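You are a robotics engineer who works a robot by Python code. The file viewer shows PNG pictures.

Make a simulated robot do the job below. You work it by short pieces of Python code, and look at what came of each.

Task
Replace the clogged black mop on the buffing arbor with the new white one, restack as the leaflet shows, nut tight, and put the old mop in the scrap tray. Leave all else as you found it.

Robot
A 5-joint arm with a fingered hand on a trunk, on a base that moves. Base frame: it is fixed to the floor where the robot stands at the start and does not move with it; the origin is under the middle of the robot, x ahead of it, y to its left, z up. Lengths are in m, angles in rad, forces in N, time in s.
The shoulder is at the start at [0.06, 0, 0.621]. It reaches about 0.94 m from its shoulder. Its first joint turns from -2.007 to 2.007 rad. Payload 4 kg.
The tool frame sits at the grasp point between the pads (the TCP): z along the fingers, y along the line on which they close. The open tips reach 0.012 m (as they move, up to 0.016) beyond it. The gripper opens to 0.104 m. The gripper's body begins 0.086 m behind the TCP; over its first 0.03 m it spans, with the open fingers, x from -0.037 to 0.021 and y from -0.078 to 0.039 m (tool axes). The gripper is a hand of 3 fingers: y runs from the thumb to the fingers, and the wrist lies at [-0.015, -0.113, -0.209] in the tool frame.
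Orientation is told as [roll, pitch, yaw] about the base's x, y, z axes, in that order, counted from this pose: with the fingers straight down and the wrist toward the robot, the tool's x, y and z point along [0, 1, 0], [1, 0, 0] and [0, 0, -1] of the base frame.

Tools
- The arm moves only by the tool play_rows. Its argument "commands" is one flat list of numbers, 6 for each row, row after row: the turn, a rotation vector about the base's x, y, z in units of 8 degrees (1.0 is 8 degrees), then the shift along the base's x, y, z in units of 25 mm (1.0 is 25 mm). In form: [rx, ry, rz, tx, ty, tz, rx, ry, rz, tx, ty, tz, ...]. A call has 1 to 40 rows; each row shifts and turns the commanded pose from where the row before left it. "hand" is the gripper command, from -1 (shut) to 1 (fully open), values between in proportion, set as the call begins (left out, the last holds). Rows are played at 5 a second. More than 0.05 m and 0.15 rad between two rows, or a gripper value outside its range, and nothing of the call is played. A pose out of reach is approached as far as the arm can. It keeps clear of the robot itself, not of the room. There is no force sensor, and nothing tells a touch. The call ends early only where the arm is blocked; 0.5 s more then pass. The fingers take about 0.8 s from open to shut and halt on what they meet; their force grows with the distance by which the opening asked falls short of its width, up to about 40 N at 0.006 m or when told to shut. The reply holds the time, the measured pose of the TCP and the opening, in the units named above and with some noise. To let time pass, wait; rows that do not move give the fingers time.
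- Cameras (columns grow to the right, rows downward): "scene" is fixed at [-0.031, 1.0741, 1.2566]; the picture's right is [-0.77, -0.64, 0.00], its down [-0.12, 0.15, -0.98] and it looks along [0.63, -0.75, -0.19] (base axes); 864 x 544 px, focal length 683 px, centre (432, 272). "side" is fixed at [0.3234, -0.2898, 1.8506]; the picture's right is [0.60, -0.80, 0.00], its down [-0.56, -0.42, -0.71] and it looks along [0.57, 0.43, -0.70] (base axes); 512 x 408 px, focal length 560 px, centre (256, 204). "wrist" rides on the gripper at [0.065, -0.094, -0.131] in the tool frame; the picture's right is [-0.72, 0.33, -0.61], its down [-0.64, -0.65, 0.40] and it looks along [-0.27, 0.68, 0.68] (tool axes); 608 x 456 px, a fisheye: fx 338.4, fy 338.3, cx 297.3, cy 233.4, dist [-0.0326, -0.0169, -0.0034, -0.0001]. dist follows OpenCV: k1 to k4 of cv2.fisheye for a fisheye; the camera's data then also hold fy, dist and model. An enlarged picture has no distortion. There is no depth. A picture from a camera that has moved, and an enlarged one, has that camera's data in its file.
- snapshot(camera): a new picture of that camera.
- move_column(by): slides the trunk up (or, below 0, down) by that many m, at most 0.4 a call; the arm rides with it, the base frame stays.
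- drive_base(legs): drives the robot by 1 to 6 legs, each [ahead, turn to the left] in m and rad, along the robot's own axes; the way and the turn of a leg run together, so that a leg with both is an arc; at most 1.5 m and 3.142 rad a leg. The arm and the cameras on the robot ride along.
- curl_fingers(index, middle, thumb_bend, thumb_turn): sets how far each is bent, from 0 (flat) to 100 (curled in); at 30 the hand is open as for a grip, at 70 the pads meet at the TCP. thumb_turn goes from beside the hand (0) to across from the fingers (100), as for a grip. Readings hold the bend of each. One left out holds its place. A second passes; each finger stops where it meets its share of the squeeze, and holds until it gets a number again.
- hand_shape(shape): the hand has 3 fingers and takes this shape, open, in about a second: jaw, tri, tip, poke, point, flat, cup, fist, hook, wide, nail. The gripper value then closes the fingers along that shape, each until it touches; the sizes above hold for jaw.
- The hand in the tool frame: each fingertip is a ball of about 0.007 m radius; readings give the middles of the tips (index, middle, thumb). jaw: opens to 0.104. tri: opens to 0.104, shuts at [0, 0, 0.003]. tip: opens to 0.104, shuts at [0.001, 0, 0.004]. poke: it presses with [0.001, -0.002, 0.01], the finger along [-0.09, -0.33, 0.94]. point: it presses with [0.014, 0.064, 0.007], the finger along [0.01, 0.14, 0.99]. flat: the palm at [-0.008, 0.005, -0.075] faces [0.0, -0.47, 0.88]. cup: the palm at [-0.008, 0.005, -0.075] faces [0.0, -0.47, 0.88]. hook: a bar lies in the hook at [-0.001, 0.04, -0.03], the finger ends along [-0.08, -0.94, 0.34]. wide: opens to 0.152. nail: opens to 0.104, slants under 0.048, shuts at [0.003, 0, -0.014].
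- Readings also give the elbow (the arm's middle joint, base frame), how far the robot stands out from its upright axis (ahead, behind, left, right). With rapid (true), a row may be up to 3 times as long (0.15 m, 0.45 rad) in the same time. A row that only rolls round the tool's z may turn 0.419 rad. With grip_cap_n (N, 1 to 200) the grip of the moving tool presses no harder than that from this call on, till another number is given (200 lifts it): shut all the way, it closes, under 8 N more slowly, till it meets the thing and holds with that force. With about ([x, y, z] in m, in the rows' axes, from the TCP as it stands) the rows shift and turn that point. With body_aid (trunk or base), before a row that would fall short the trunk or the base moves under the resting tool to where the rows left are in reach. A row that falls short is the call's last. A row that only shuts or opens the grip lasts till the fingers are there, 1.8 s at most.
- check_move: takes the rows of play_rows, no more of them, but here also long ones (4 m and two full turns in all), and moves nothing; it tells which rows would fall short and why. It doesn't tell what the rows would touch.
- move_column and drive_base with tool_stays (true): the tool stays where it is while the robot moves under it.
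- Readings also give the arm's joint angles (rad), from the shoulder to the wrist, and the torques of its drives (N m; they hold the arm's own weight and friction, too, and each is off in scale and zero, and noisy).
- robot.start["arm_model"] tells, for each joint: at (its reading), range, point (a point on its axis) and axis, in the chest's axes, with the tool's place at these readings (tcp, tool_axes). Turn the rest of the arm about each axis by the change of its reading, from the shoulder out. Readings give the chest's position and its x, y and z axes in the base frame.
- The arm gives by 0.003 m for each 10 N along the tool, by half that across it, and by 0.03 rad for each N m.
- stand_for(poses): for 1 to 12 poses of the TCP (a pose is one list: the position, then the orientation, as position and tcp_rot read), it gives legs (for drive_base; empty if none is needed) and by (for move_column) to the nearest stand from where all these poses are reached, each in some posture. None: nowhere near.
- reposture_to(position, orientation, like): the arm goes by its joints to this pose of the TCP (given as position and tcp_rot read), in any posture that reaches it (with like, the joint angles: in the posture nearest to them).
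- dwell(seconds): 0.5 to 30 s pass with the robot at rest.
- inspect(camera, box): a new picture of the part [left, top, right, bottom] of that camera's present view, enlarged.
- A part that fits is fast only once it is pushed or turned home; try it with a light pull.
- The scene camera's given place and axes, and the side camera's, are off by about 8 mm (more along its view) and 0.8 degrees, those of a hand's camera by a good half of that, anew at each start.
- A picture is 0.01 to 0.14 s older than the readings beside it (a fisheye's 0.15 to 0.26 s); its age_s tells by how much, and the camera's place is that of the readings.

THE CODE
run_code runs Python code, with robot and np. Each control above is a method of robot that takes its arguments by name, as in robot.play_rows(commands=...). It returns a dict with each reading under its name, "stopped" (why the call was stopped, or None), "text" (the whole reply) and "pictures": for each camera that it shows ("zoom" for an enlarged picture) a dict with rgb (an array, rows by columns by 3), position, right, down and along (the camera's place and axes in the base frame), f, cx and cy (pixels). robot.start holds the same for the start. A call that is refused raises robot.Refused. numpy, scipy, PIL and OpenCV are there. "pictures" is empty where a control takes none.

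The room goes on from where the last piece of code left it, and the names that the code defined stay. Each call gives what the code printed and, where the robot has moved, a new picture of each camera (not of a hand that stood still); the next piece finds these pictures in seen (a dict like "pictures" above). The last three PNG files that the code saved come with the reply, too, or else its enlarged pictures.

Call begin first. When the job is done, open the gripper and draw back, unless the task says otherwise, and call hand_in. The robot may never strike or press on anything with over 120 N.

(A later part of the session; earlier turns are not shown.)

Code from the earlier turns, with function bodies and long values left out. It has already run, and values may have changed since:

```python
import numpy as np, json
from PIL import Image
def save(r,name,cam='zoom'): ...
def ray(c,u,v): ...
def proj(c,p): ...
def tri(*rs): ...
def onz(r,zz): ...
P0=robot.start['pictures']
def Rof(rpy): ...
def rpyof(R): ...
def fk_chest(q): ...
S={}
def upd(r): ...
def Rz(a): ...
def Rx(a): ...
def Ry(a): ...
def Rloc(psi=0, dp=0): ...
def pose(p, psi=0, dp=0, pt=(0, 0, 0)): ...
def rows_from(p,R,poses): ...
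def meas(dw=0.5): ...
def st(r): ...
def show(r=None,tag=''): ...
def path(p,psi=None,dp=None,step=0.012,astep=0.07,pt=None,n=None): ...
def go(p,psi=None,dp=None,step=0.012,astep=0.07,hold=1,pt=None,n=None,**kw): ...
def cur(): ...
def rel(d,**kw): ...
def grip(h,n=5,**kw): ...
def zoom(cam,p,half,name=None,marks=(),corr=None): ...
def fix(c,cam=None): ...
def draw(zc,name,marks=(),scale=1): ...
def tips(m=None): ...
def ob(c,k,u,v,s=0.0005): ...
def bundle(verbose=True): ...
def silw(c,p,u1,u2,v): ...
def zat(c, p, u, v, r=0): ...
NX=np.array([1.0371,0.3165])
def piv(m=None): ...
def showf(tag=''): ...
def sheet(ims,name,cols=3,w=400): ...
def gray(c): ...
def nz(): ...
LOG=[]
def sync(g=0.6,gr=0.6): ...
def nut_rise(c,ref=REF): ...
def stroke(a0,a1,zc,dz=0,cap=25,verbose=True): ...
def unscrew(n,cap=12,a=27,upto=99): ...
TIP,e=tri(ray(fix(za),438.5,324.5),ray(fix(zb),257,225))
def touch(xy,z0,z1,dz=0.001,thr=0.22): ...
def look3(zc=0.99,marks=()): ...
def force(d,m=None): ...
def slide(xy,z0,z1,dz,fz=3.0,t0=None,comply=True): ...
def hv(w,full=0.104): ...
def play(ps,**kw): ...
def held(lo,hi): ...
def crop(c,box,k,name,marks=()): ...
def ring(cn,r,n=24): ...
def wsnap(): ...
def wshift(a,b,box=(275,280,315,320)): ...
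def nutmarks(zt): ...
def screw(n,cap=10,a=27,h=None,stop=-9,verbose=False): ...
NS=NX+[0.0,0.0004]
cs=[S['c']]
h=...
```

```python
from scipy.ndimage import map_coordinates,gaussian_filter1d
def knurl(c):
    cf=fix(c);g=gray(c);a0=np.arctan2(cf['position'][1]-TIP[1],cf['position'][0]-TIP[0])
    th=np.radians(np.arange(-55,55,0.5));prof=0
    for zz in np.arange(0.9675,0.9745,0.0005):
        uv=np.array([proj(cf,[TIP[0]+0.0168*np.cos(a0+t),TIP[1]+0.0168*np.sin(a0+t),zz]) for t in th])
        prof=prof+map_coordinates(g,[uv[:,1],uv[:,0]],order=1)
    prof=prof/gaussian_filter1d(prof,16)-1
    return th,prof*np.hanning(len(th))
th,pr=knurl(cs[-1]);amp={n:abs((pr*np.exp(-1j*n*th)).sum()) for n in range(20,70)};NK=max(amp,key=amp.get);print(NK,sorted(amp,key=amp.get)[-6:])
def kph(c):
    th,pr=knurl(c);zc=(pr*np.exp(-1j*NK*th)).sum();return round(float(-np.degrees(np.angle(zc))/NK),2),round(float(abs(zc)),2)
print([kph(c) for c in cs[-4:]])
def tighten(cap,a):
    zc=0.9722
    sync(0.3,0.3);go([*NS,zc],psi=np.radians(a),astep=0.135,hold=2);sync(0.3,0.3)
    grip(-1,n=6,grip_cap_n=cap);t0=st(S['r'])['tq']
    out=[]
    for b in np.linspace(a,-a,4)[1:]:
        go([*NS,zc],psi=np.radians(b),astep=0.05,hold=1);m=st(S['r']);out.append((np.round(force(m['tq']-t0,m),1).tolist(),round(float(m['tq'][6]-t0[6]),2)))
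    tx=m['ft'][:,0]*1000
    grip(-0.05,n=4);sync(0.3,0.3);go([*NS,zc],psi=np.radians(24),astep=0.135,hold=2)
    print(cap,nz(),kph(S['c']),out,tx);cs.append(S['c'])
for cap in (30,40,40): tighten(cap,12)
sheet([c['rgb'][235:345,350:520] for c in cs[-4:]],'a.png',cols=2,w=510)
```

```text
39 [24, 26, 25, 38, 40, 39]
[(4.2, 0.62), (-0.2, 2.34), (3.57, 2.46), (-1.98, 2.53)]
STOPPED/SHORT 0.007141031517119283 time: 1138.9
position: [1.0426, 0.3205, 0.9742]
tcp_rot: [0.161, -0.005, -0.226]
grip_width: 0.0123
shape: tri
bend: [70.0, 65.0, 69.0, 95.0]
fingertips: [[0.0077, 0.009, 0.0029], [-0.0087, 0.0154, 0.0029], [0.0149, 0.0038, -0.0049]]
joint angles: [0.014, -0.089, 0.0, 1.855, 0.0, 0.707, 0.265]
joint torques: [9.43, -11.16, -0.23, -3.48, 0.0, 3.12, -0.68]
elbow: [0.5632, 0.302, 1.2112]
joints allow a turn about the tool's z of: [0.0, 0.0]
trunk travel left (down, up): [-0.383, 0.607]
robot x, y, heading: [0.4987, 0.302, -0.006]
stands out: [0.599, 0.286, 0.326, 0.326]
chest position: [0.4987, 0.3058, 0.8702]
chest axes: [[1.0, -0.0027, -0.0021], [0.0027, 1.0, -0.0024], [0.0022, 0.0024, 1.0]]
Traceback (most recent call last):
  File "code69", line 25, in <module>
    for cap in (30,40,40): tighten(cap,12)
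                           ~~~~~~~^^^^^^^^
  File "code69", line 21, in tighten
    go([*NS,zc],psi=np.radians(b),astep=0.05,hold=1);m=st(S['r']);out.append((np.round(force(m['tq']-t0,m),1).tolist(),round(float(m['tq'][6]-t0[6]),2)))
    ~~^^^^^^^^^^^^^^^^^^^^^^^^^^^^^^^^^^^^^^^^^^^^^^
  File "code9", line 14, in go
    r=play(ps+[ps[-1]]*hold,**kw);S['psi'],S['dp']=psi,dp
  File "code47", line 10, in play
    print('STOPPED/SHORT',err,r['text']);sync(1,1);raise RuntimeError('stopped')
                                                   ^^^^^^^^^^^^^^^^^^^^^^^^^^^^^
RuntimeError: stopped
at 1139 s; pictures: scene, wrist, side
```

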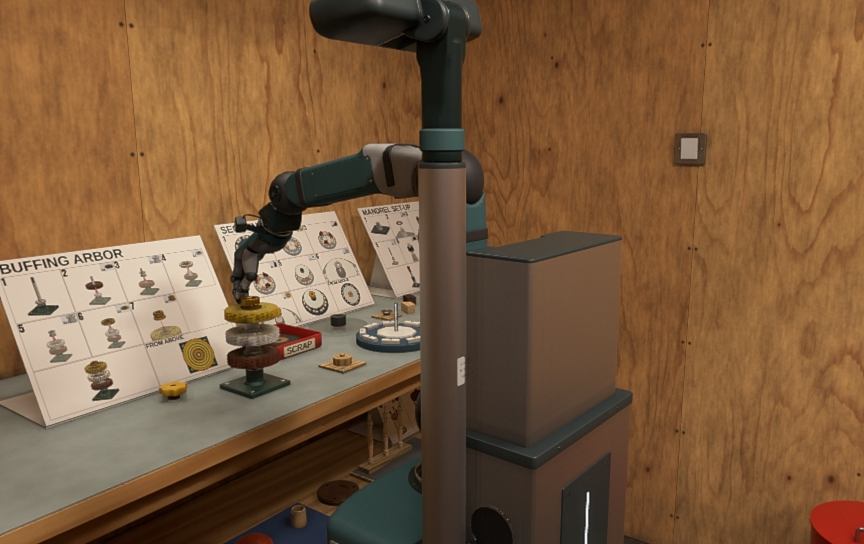

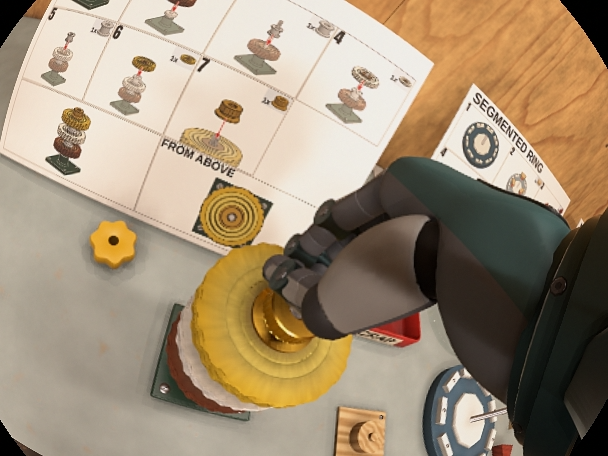

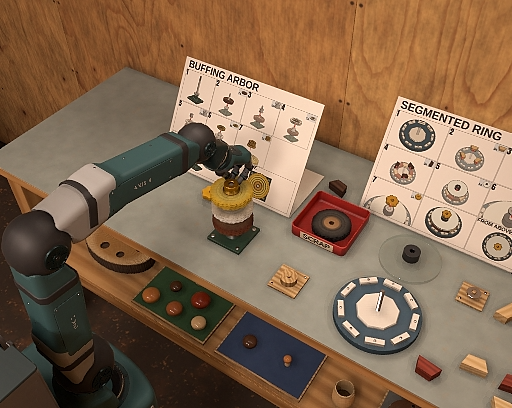

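```python
S['psi']=np.radians(-12)
za=zoom('scene',[*NX,0.985],45,'a.png');zb=zoom('side',[*NX,0.985],34);draw(zb,'b.png',scale=1.5);zw=zoom('wrist',[*NX,0.975],70,'c.png')
print(tips())
```

```text
[[1.0532 0.3263 0.9726]
 [1.0558 0.3091 0.97  ]
 [1.0494 0.3332 0.9814]]
at 1139 s; pictures: a.png, b.png, c.png
```

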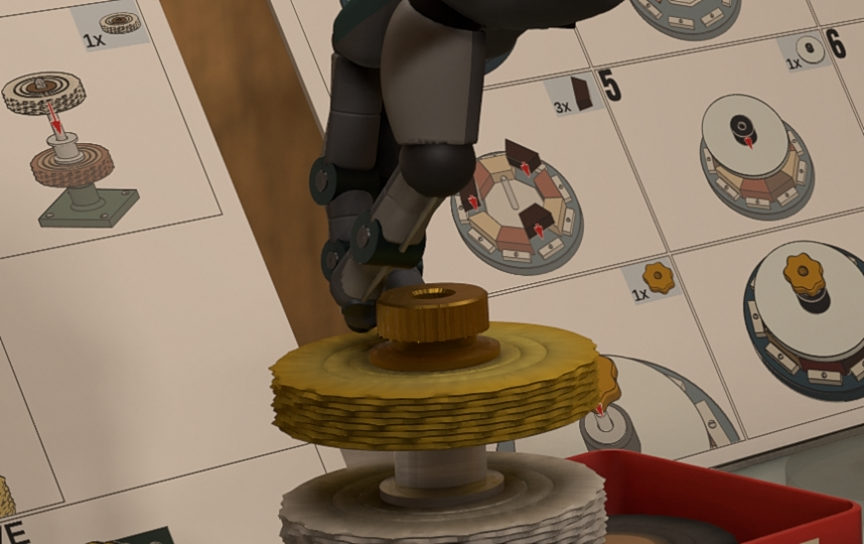

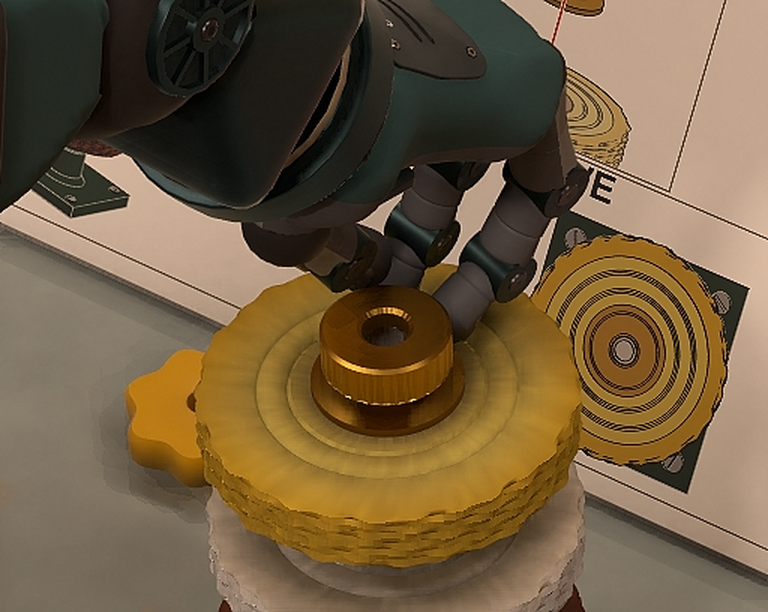

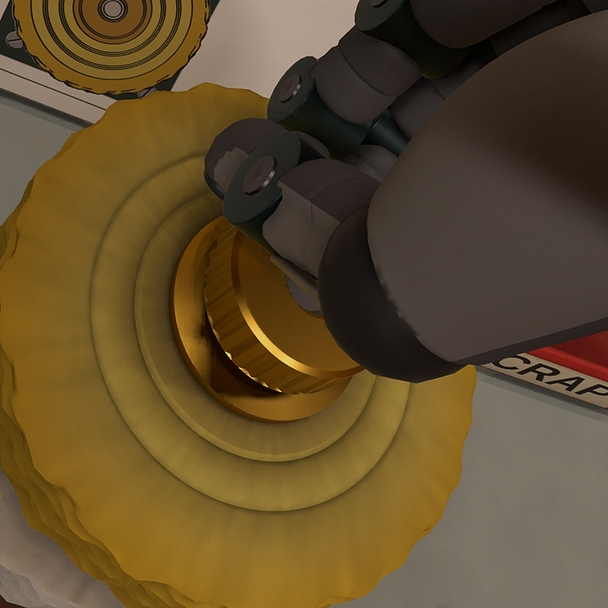

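```python
r=robot.play_rows(commands=[0.]*6*2+[0,0,0,0.08,0.04,0]*4+[0.]*6*2,grip_cap_n=4);S['r']=r;print(r['position'],r['joint torques'],r['fingertips'],r['stopped'])
r=robot.play_rows(commands=[0,0,0,0.04,0,0.16]*7+[0.]*6*2);S['r']=r;print(r['position'],r['joint torques'],r['fingertips'],r['stopped'])
meas();print(sync(1,1))
grip(0.0,n=6);meas();print(S['r']['text'])
za=zoom('scene',[*NX,0.975],45,'a.png');print(nut_rise(za),kph(za))
```

```text
[1.0487, 0.3215, 0.9772] [3.47, -8.04, -0.25, -4.33, -0.01, 1.45, -0.48] [[0.0083, 0.0076, 0.0026], [-0.0087, 0.0131, 0.0028], [0.012, -0.0008, -0.0018]] None
[1.0518, 0.3202, 1.0019] [-0.15, -8.93, -0.17, -7.56, 0.02, -0.72, 0.06] [[0.0091, 0.0026, 0.0041], [-0.0087, 0.0024, 0.0036], [0.0004, -0.0059, 0.0032]] None
(array([ 9.2, -0.3, 27.7]), array([ 0.007,  0.003, -0.004]))
time: 1146.1
position: [1.0518, 0.3202, 1.0019]
tcp_rot: [0.167, -0.001, -0.23]
grip_width: 0.0518
shape: tri
bend: [50.0, 50.0, 50.0, 100.0]
fingertips: [[0.0093, 0.0331, 0.0048], [-0.0087, 0.0329, 0.0039], [-0.0002, -0.0335, 0.003]]
joint angles: [0.01, -0.058, 0.0, 1.747, 0.0, 0.789, 0.274]
joint torques: [-0.19, -8.75, -0.22, -7.76, -0.02, -0.73, 0.04]
elbow: [0.5755, 0.3042, 1.2111]
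trunk travel left (down, up): [-0.383, 0.607]
robot x, y, heading: [0.4985, 0.302, -0.006]
stands out: [0.62, 0.286, 0.326, 0.326]
chest position: [0.497, 0.3028, 0.87]
chest axes: [[1.0, -0.0032, 0.0], [0.0032, 1.0, -0.0001], [0.0, 0.0001, 1.0]]
(-0.05, 0.46, 0.95) (-2.52, 2.53)
at 1146 s; pictures: scene, wrist, side, a.png
```

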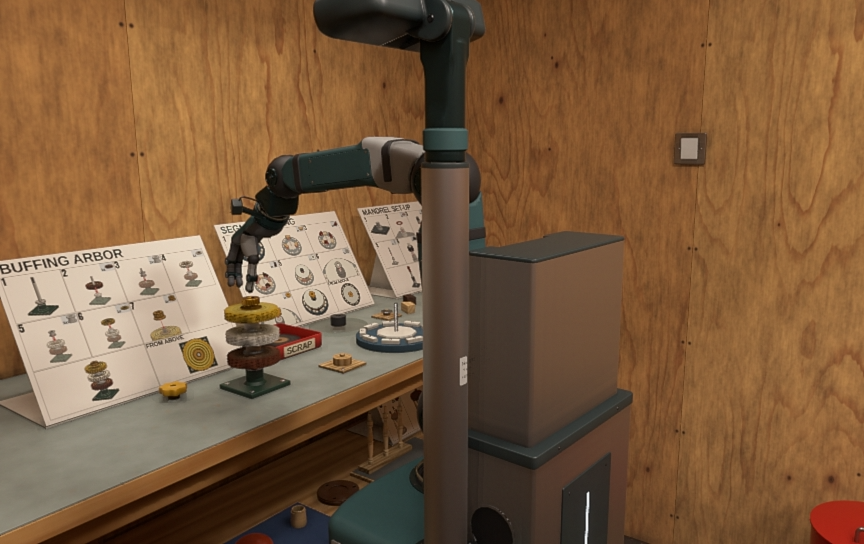

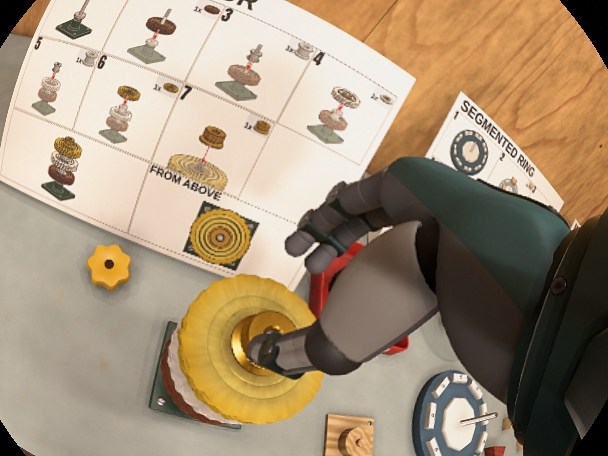

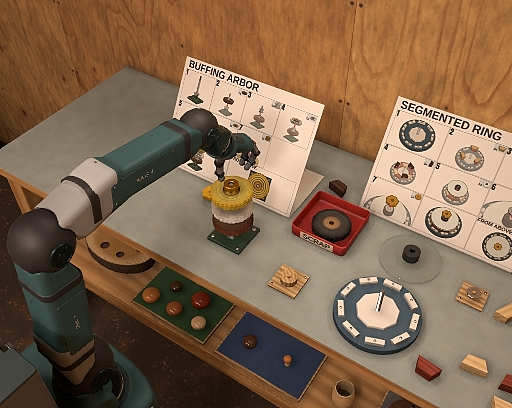

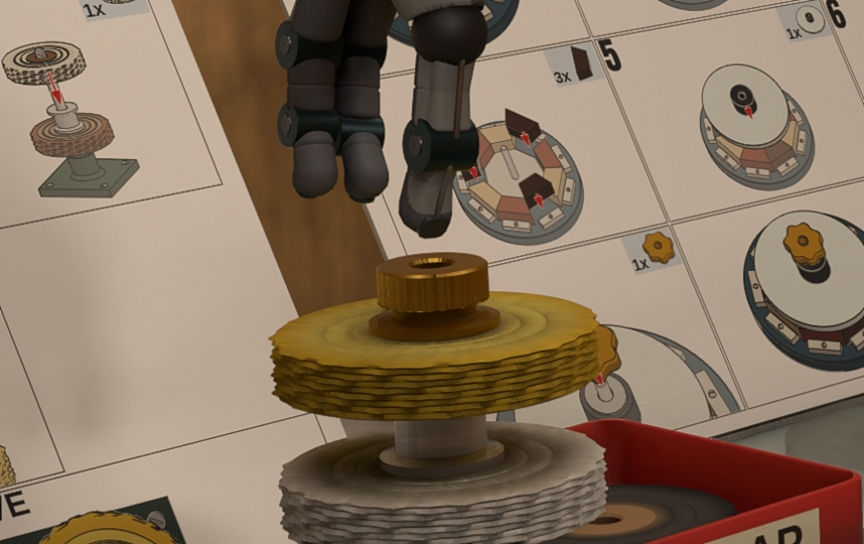

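```python
go([*NX,1.0],psi=np.radians(8),hold=2);meas();print(sync(0.7,0.7))
def tighten2(cap,a0=8,steps=5,da=3.5):
    zc=0.9718;xy=NX+[0.0,-0.0008]
    go([*xy,zc],psi=np.radians(a0),astep=0.12,step=0.006,hold=2);meas();sync(0.4,0.4);go([*xy,zc]);t0=st(S['r'])['tq']
    grip(hv(0.019),n=7,grip_cap_n=cap)
    for k in range(steps+1):
        if k: go([*xy,zc],psi=np.radians(a0-da*k),astep=0.035,hold=1)
        m=st(S['r']);F=force(m['tq']-t0,m)
        print('   ',k,'F',np.round(F,1),'j7',round(float(m['tq'][6]-t0[6]),2),'tips',np.round(m['ft'][:,:2]*1000,1).tolist())
        if m['ft'][2,0]>0.0035 or np.linalg.norm(F)>18: break
        xy=xy+[0,-0.0004]
    grip(-0.05,n=4);sync(0.3,0.3);go([*NX,zc],psi=np.radians(24),astep=0.135,hold=2)
    print(cap,nz(),kph(S['c']));cs.append(S['c'])
go([*NX,0.9718],psi=np.radians(24),step=0.006,hold=2);print(nz(),kph(S['c']))
tighten2(25);tighten2(32)
```

```text
(array([0.1, 0.6, 1.7]), array([ 0.001,  0.001, -0.   ]))
(-0.07, -0.26, 0.95) (-2.61, 2.44)
    0 F [-1.5 -0.  -1.3] j7 -0.02 tips [[8.9, 19.1], [-9.3, 18.2], [0.7, -22.7]]
    1 F [ 1.5  1.2 -0. ] j7 -0.02 tips [[8.9, 19.1], [-7.6, 18.5], [-2.5, -22.0]]
    2 F [0.5 2.1 2.4] j7 0.06 tips [[8.9, 19.1], [-7.6, 18.5], [-2.0, -20.9]]
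    3 F [1.9 0.2 2.5] j7 0.16 tips [[8.9, 19.1], [-9.0, 18.7], [-2.0, -20.9]]
    4 F [-1.7 -1.3  1.9] j7 0.37 tips [[10.6, 19.2], [-9.0, 18.7], [-2.7, -21.0]]
    5 F [ 6.5 15.6  1.5] j7 -0.51 tips [[8.0, 15.8], [-9.0, 17.0], [15.2, -16.3]]
25 (-0.07, -0.12, 0.96) (1.77, 2.63)
    0 F [-2.   0.2  0.1] j7 -0.02 tips [[9.5, 19.2], [-9.0, 19.2], [0.0, -22.1]]
    1 F [-2.4  2.2 -0.5] j7 -0.05 tips [[8.5, 18.2], [-9.1, 18.8], [-0.6, -21.9]]
    2 F [ 0.2  2.2 -0.1] j7 0.06 tips [[9.0, 19.6], [-8.1, 19.0], [-1.7, -22.4]]
    3 F [0.7 2.6 2.3] j7 0.13 tips [[9.0, 19.6], [-8.1, 19.0], [-1.7, -22.4]]
    4 F [-0.9  2.6  0.5] j7 0.2 tips [[9.0, 19.6], [-8.1, 19.0], [-1.5, -22.4]]
    5 F [-3.   0.5 -0.1] j7 0.39 tips [[9.0, 19.6], [-7.9, 18.7], [-1.5, -22.4]]
32 (-0.08, 0.05, 0.95) (-1.55, 2.84)
at 1179 s; pictures: scene, wrist, side, 1090_zoom.png, 1102_zoom.png, 1114_zoom.png
```

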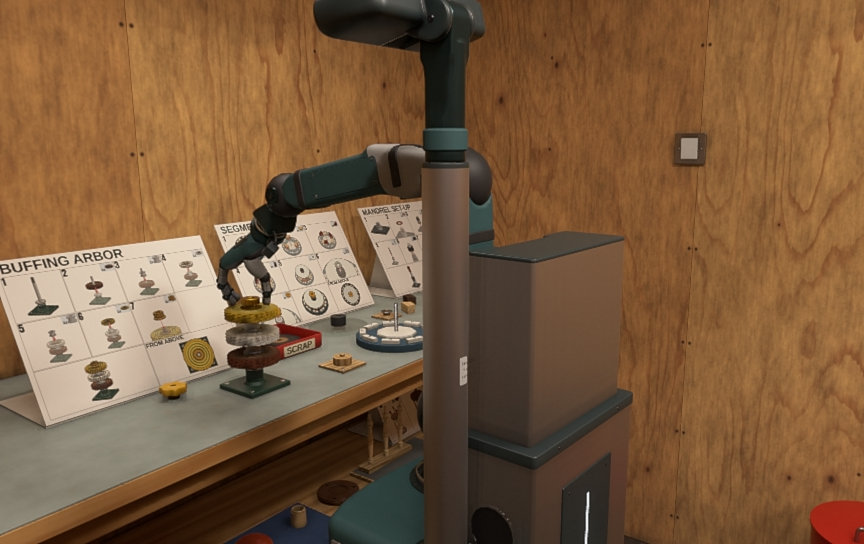

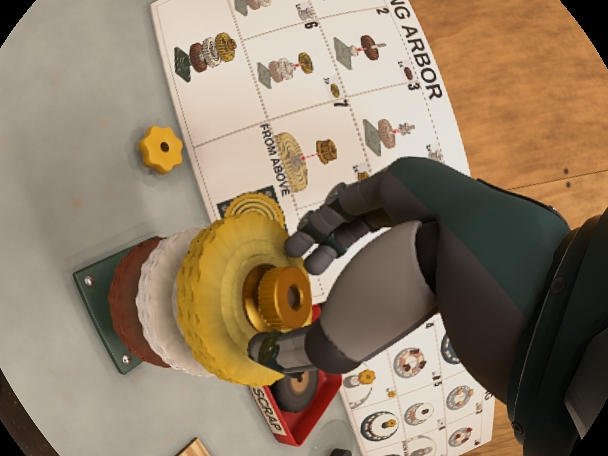

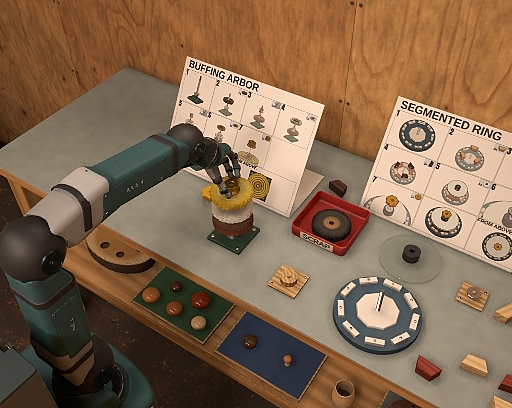

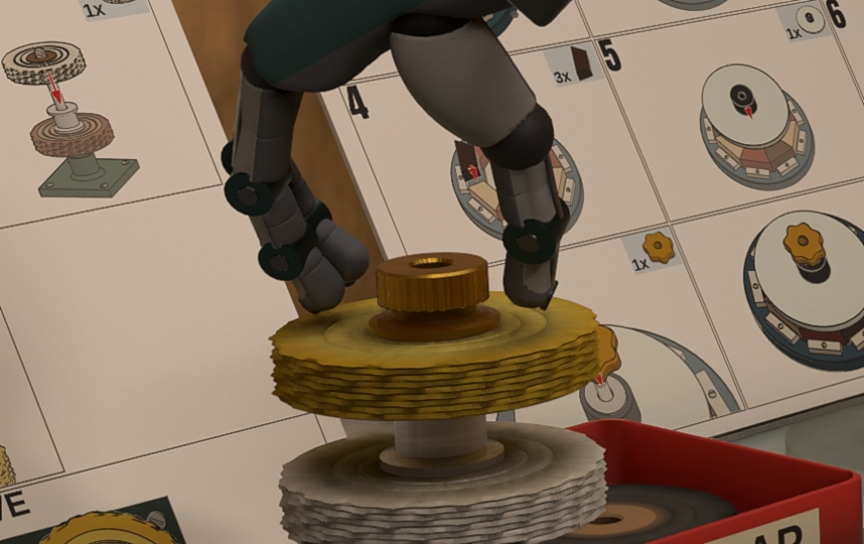

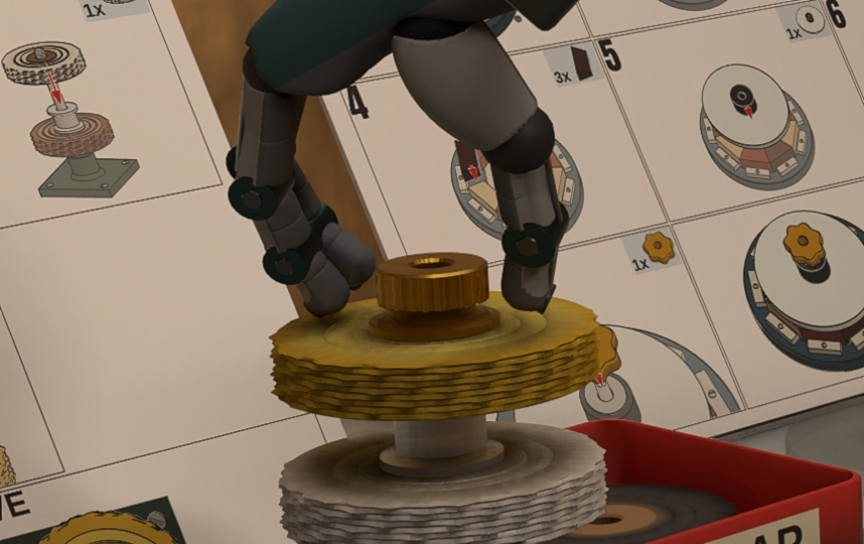

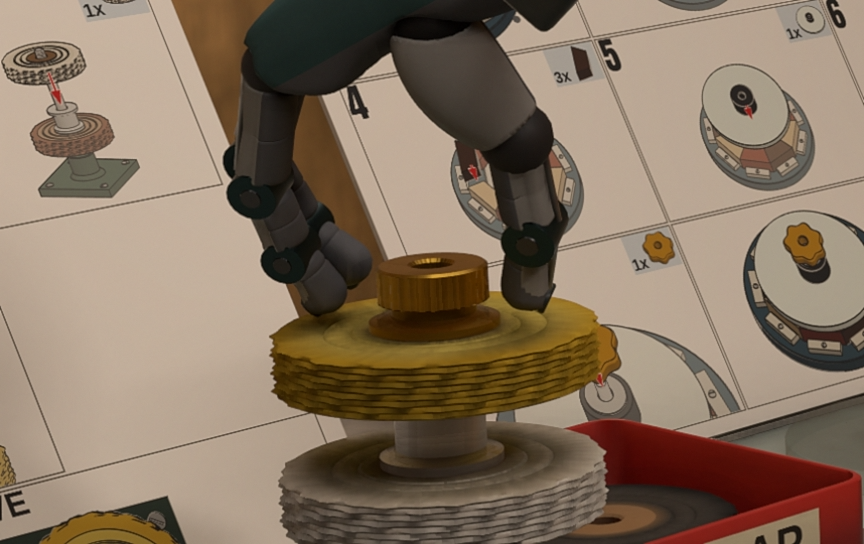

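```python
tighten2(40,steps=5);tighten2(40,steps=5)
sheet([c['rgb'][235:345,350:520] for c in cs[-4:]],'a.png',cols=2,w=510)
```

```text
0 F [-2.4  0.1 -0.9] j7 0.01 tips [[8.4, 18.1], [-8.6, 17.6], [0.5, -21.4]]
    1 F [-2.   0.8 -0.3] j7 0.01 tips [[8.4, 18.1], [-10.1, 18.4], [-1.5, -22.7]]
    2 F [-2.3  3.2 -0.1] j7 0.12 tips [[8.4, 18.1], [-9.0, 17.7], [-1.7, -21.9]]
    3 F [-1.1 -0.5 -2.5] j7 0.2 tips [[8.4, 18.1], [-9.2, 18.4], [-1.7, -21.9]]
    4 F [-2.3 -0.2 -2.1] j7 0.36 tips [[8.6, 17.7], [-7.8, 18.0], [-2.0, -22.8]]
    5 F [-1.3  6.2 -1.7] j7 0.08 tips [[7.9, 16.8], [-9.3, 18.1], [6.6, -21.9]]
40 (-0.09, 0.13, 0.95) (-2.6, 2.89)
    0 F [-3.5  0.4  0.2] j7 0.0 tips [[8.6, 16.5], [-10.1, 16.1], [0.2, -23.3]]
    1 F [-1.9  1.3 -0.5] j7 0.05 tips [[8.6, 16.5], [-10.0, 17.9], [-0.8, -22.7]]
    2 F [ 0.7  2.9 -0.4] j7 0.06 tips [[9.9, 17.0], [-10.0, 17.9], [-2.3, -22.3]]
    3 F [0.1 0.9 0.9] j7 0.14 tips [[9.5, 17.7], [-7.1, 19.2], [-2.7, -22.6]]
    4 F [ 1.  -0.4  0.4] j7 0.25 tips [[9.5, 17.7], [-7.8, 17.7], [-1.3, -23.0]]
    5 F [ 1.2 10.8  0.5] j7 -0.19 tips [[8.4, 17.2], [-9.9, 17.9], [8.2, -20.3]]
40 (-0.07, 0.21, 0.95) (-3.67, 2.95)
at 1207 s; pictures: scene, wrist, side, a.png
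```

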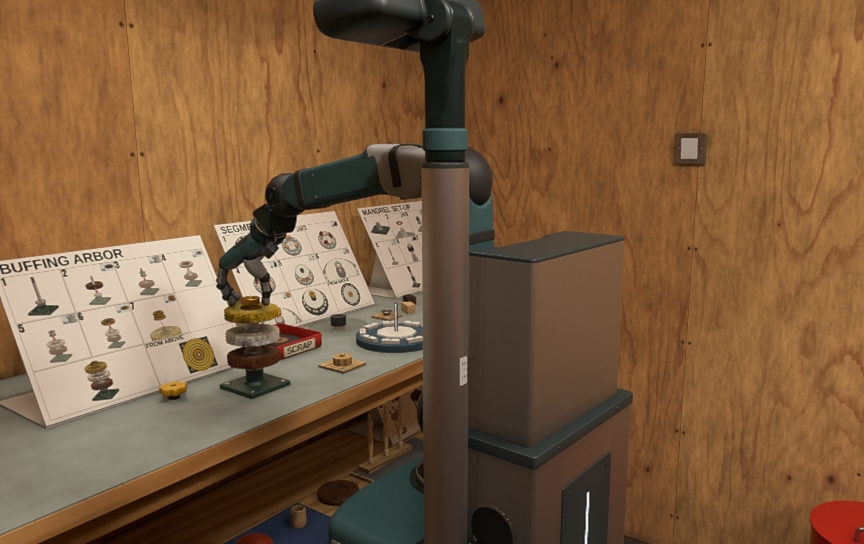

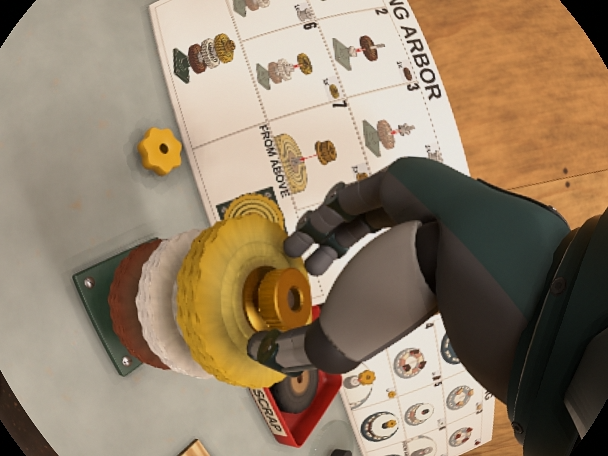

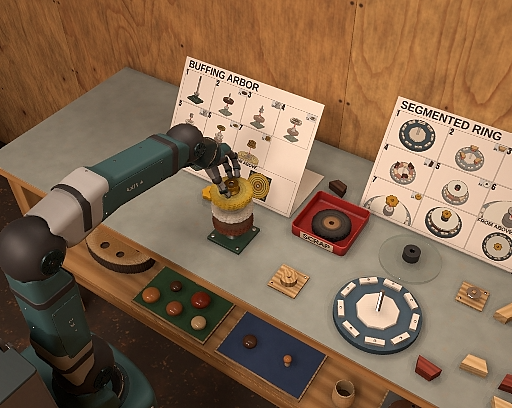

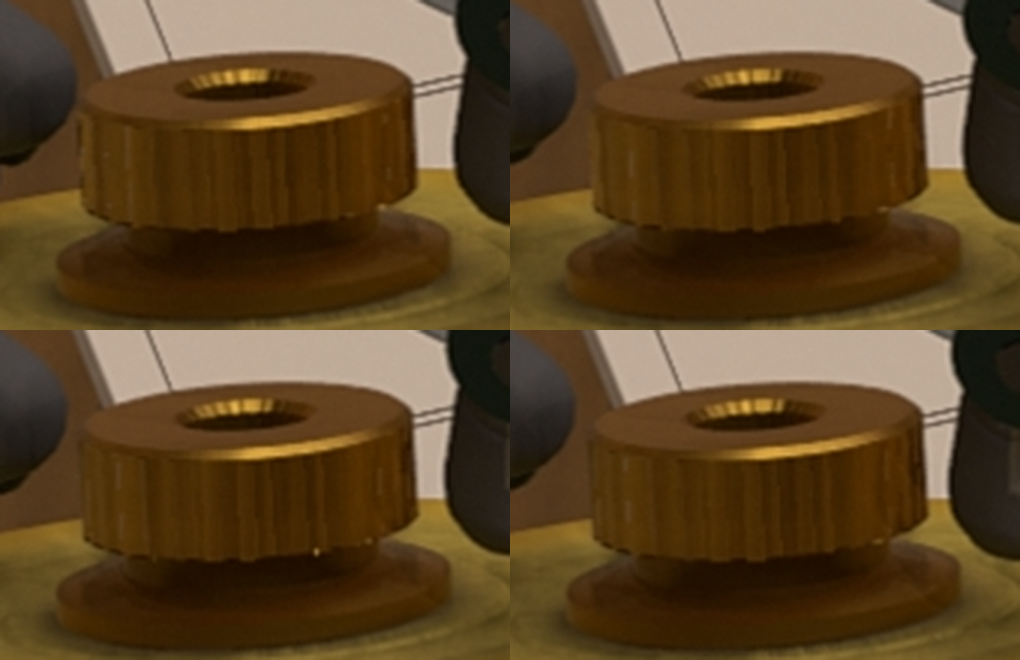

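```python
go([*NX,1.0],step=0.007);go([*NX,1.08],psi=0,step=0.014)
robot.hand_shape(shape='jaw');grip(1.0,n=3,grip_cap_n=200)
go([0.93,0.52,1.20],step=0.018);meas(2);show()
a=robot.inspect(camera='scene',box=[150,280,380,410])['pictures']['zoom'];Image.fromarray(a['rgb']).save('a.png')
print(nz())
n1=robot.snapshot(camera='side')['pictures']['side'];n2=robot.snapshot(camera='scene')['pictures']['scene']
d1=np.abs(n1['rgb'].astype(int)-P0['side']['rgb']).clip(0,85).astype(np.uint8)*3;d2=np.abs(n2['rgb'].astype(int)-P0['scene']['rgb']).clip(0,85).astype(np.uint8)*3
sheet([P0['side']['rgb'],n1['rgb'],d1],'b.png',cols=3,w=512)
b=robot.inspect(camera='side',box=[185,160,385,305])['pictures']['zoom'];draw(dict(b,cam='side'),'c.png',scale=1.6)
```

```text
p [0.9314 0.521  1.2033] err mm [ 1.4  1.  -0.2] rerr [ 0.001 -0.002 -0.   ] w 0.1031 bend [31.0, 30.0, 33.0, 97.0] tq [-0.08 -7.72 -6.32 -0.68  0.04] stop None
(-0.06, 0.35, 0.96)
at 1218 s; pictures: scene, wrist, side, a.png, b.png, c.png
```

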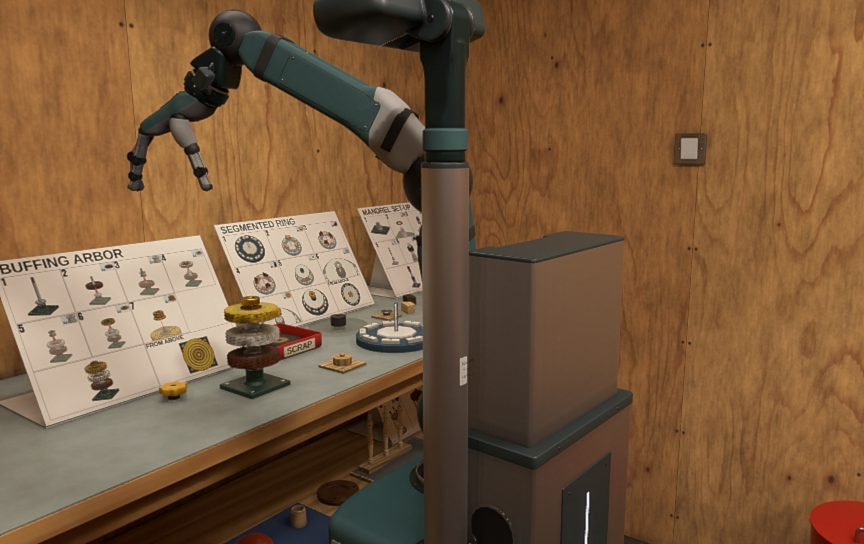

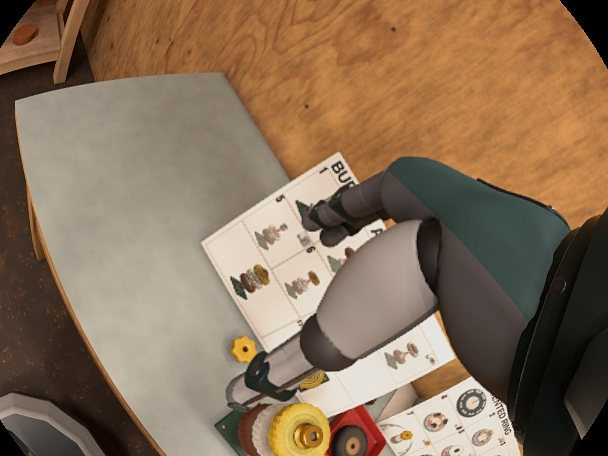

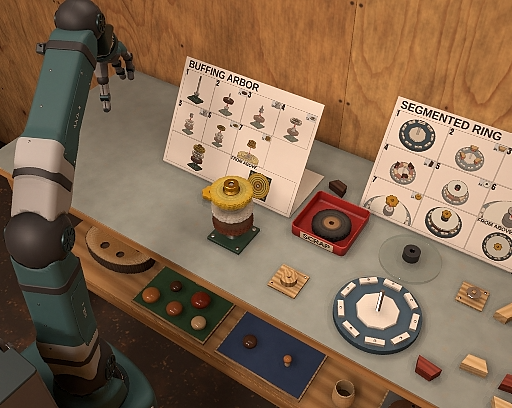

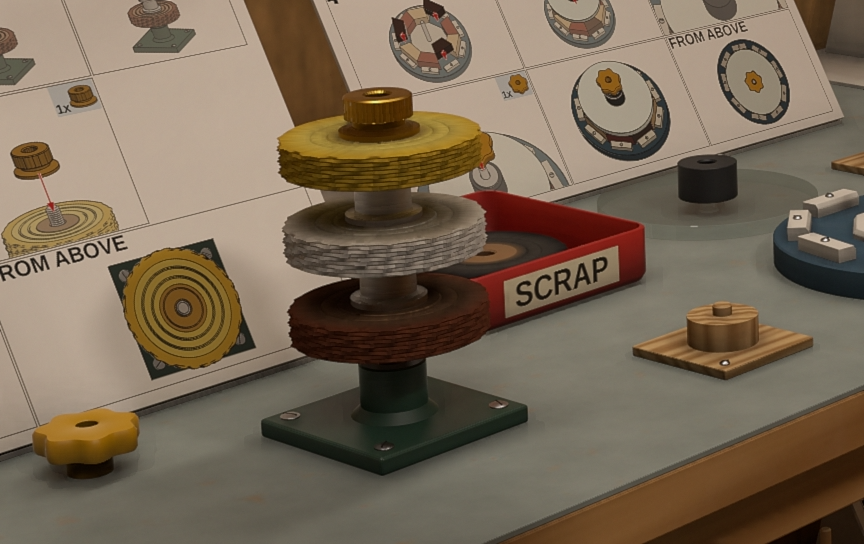

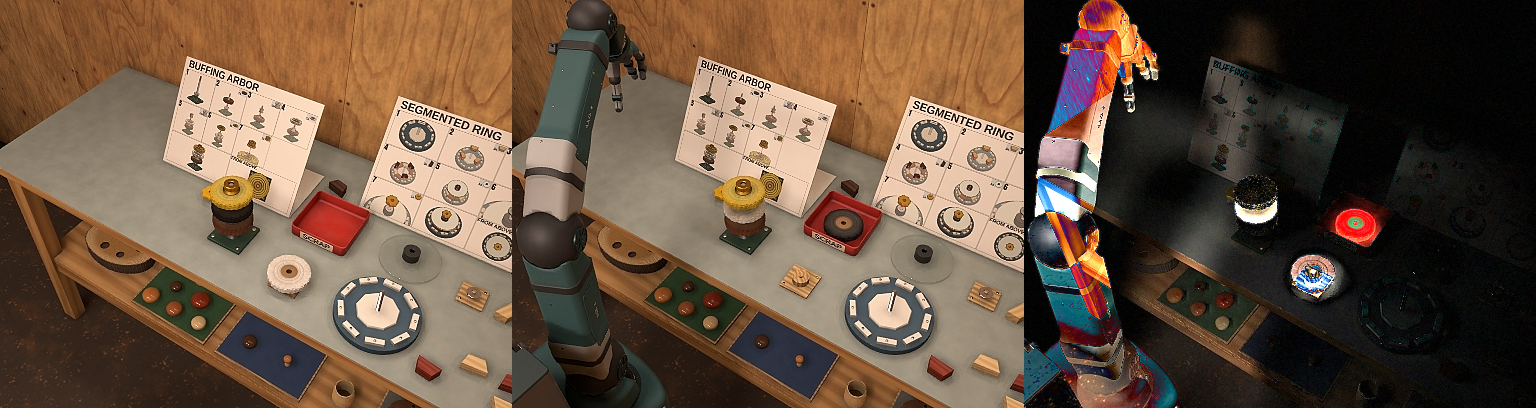

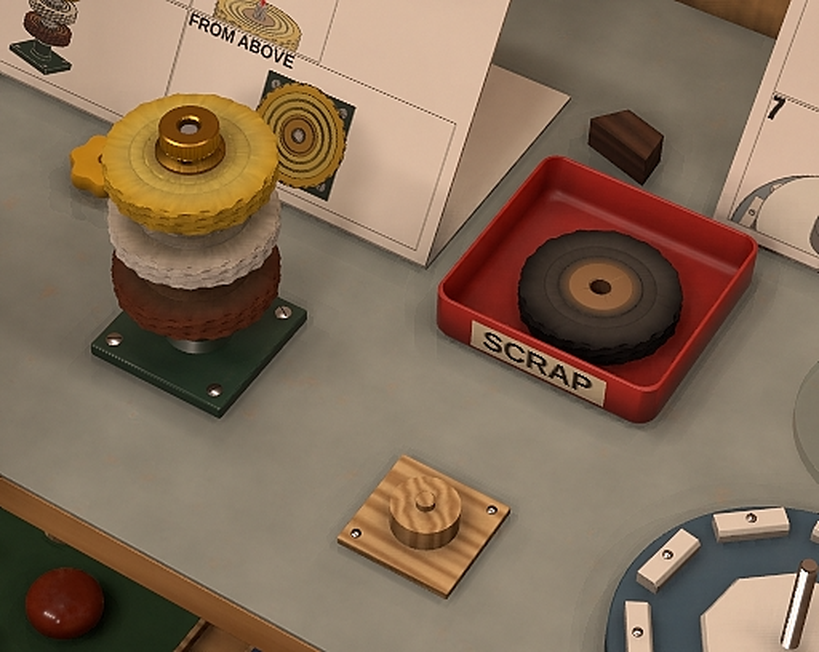

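Request:
hand_in()

```text
Handed in.
```

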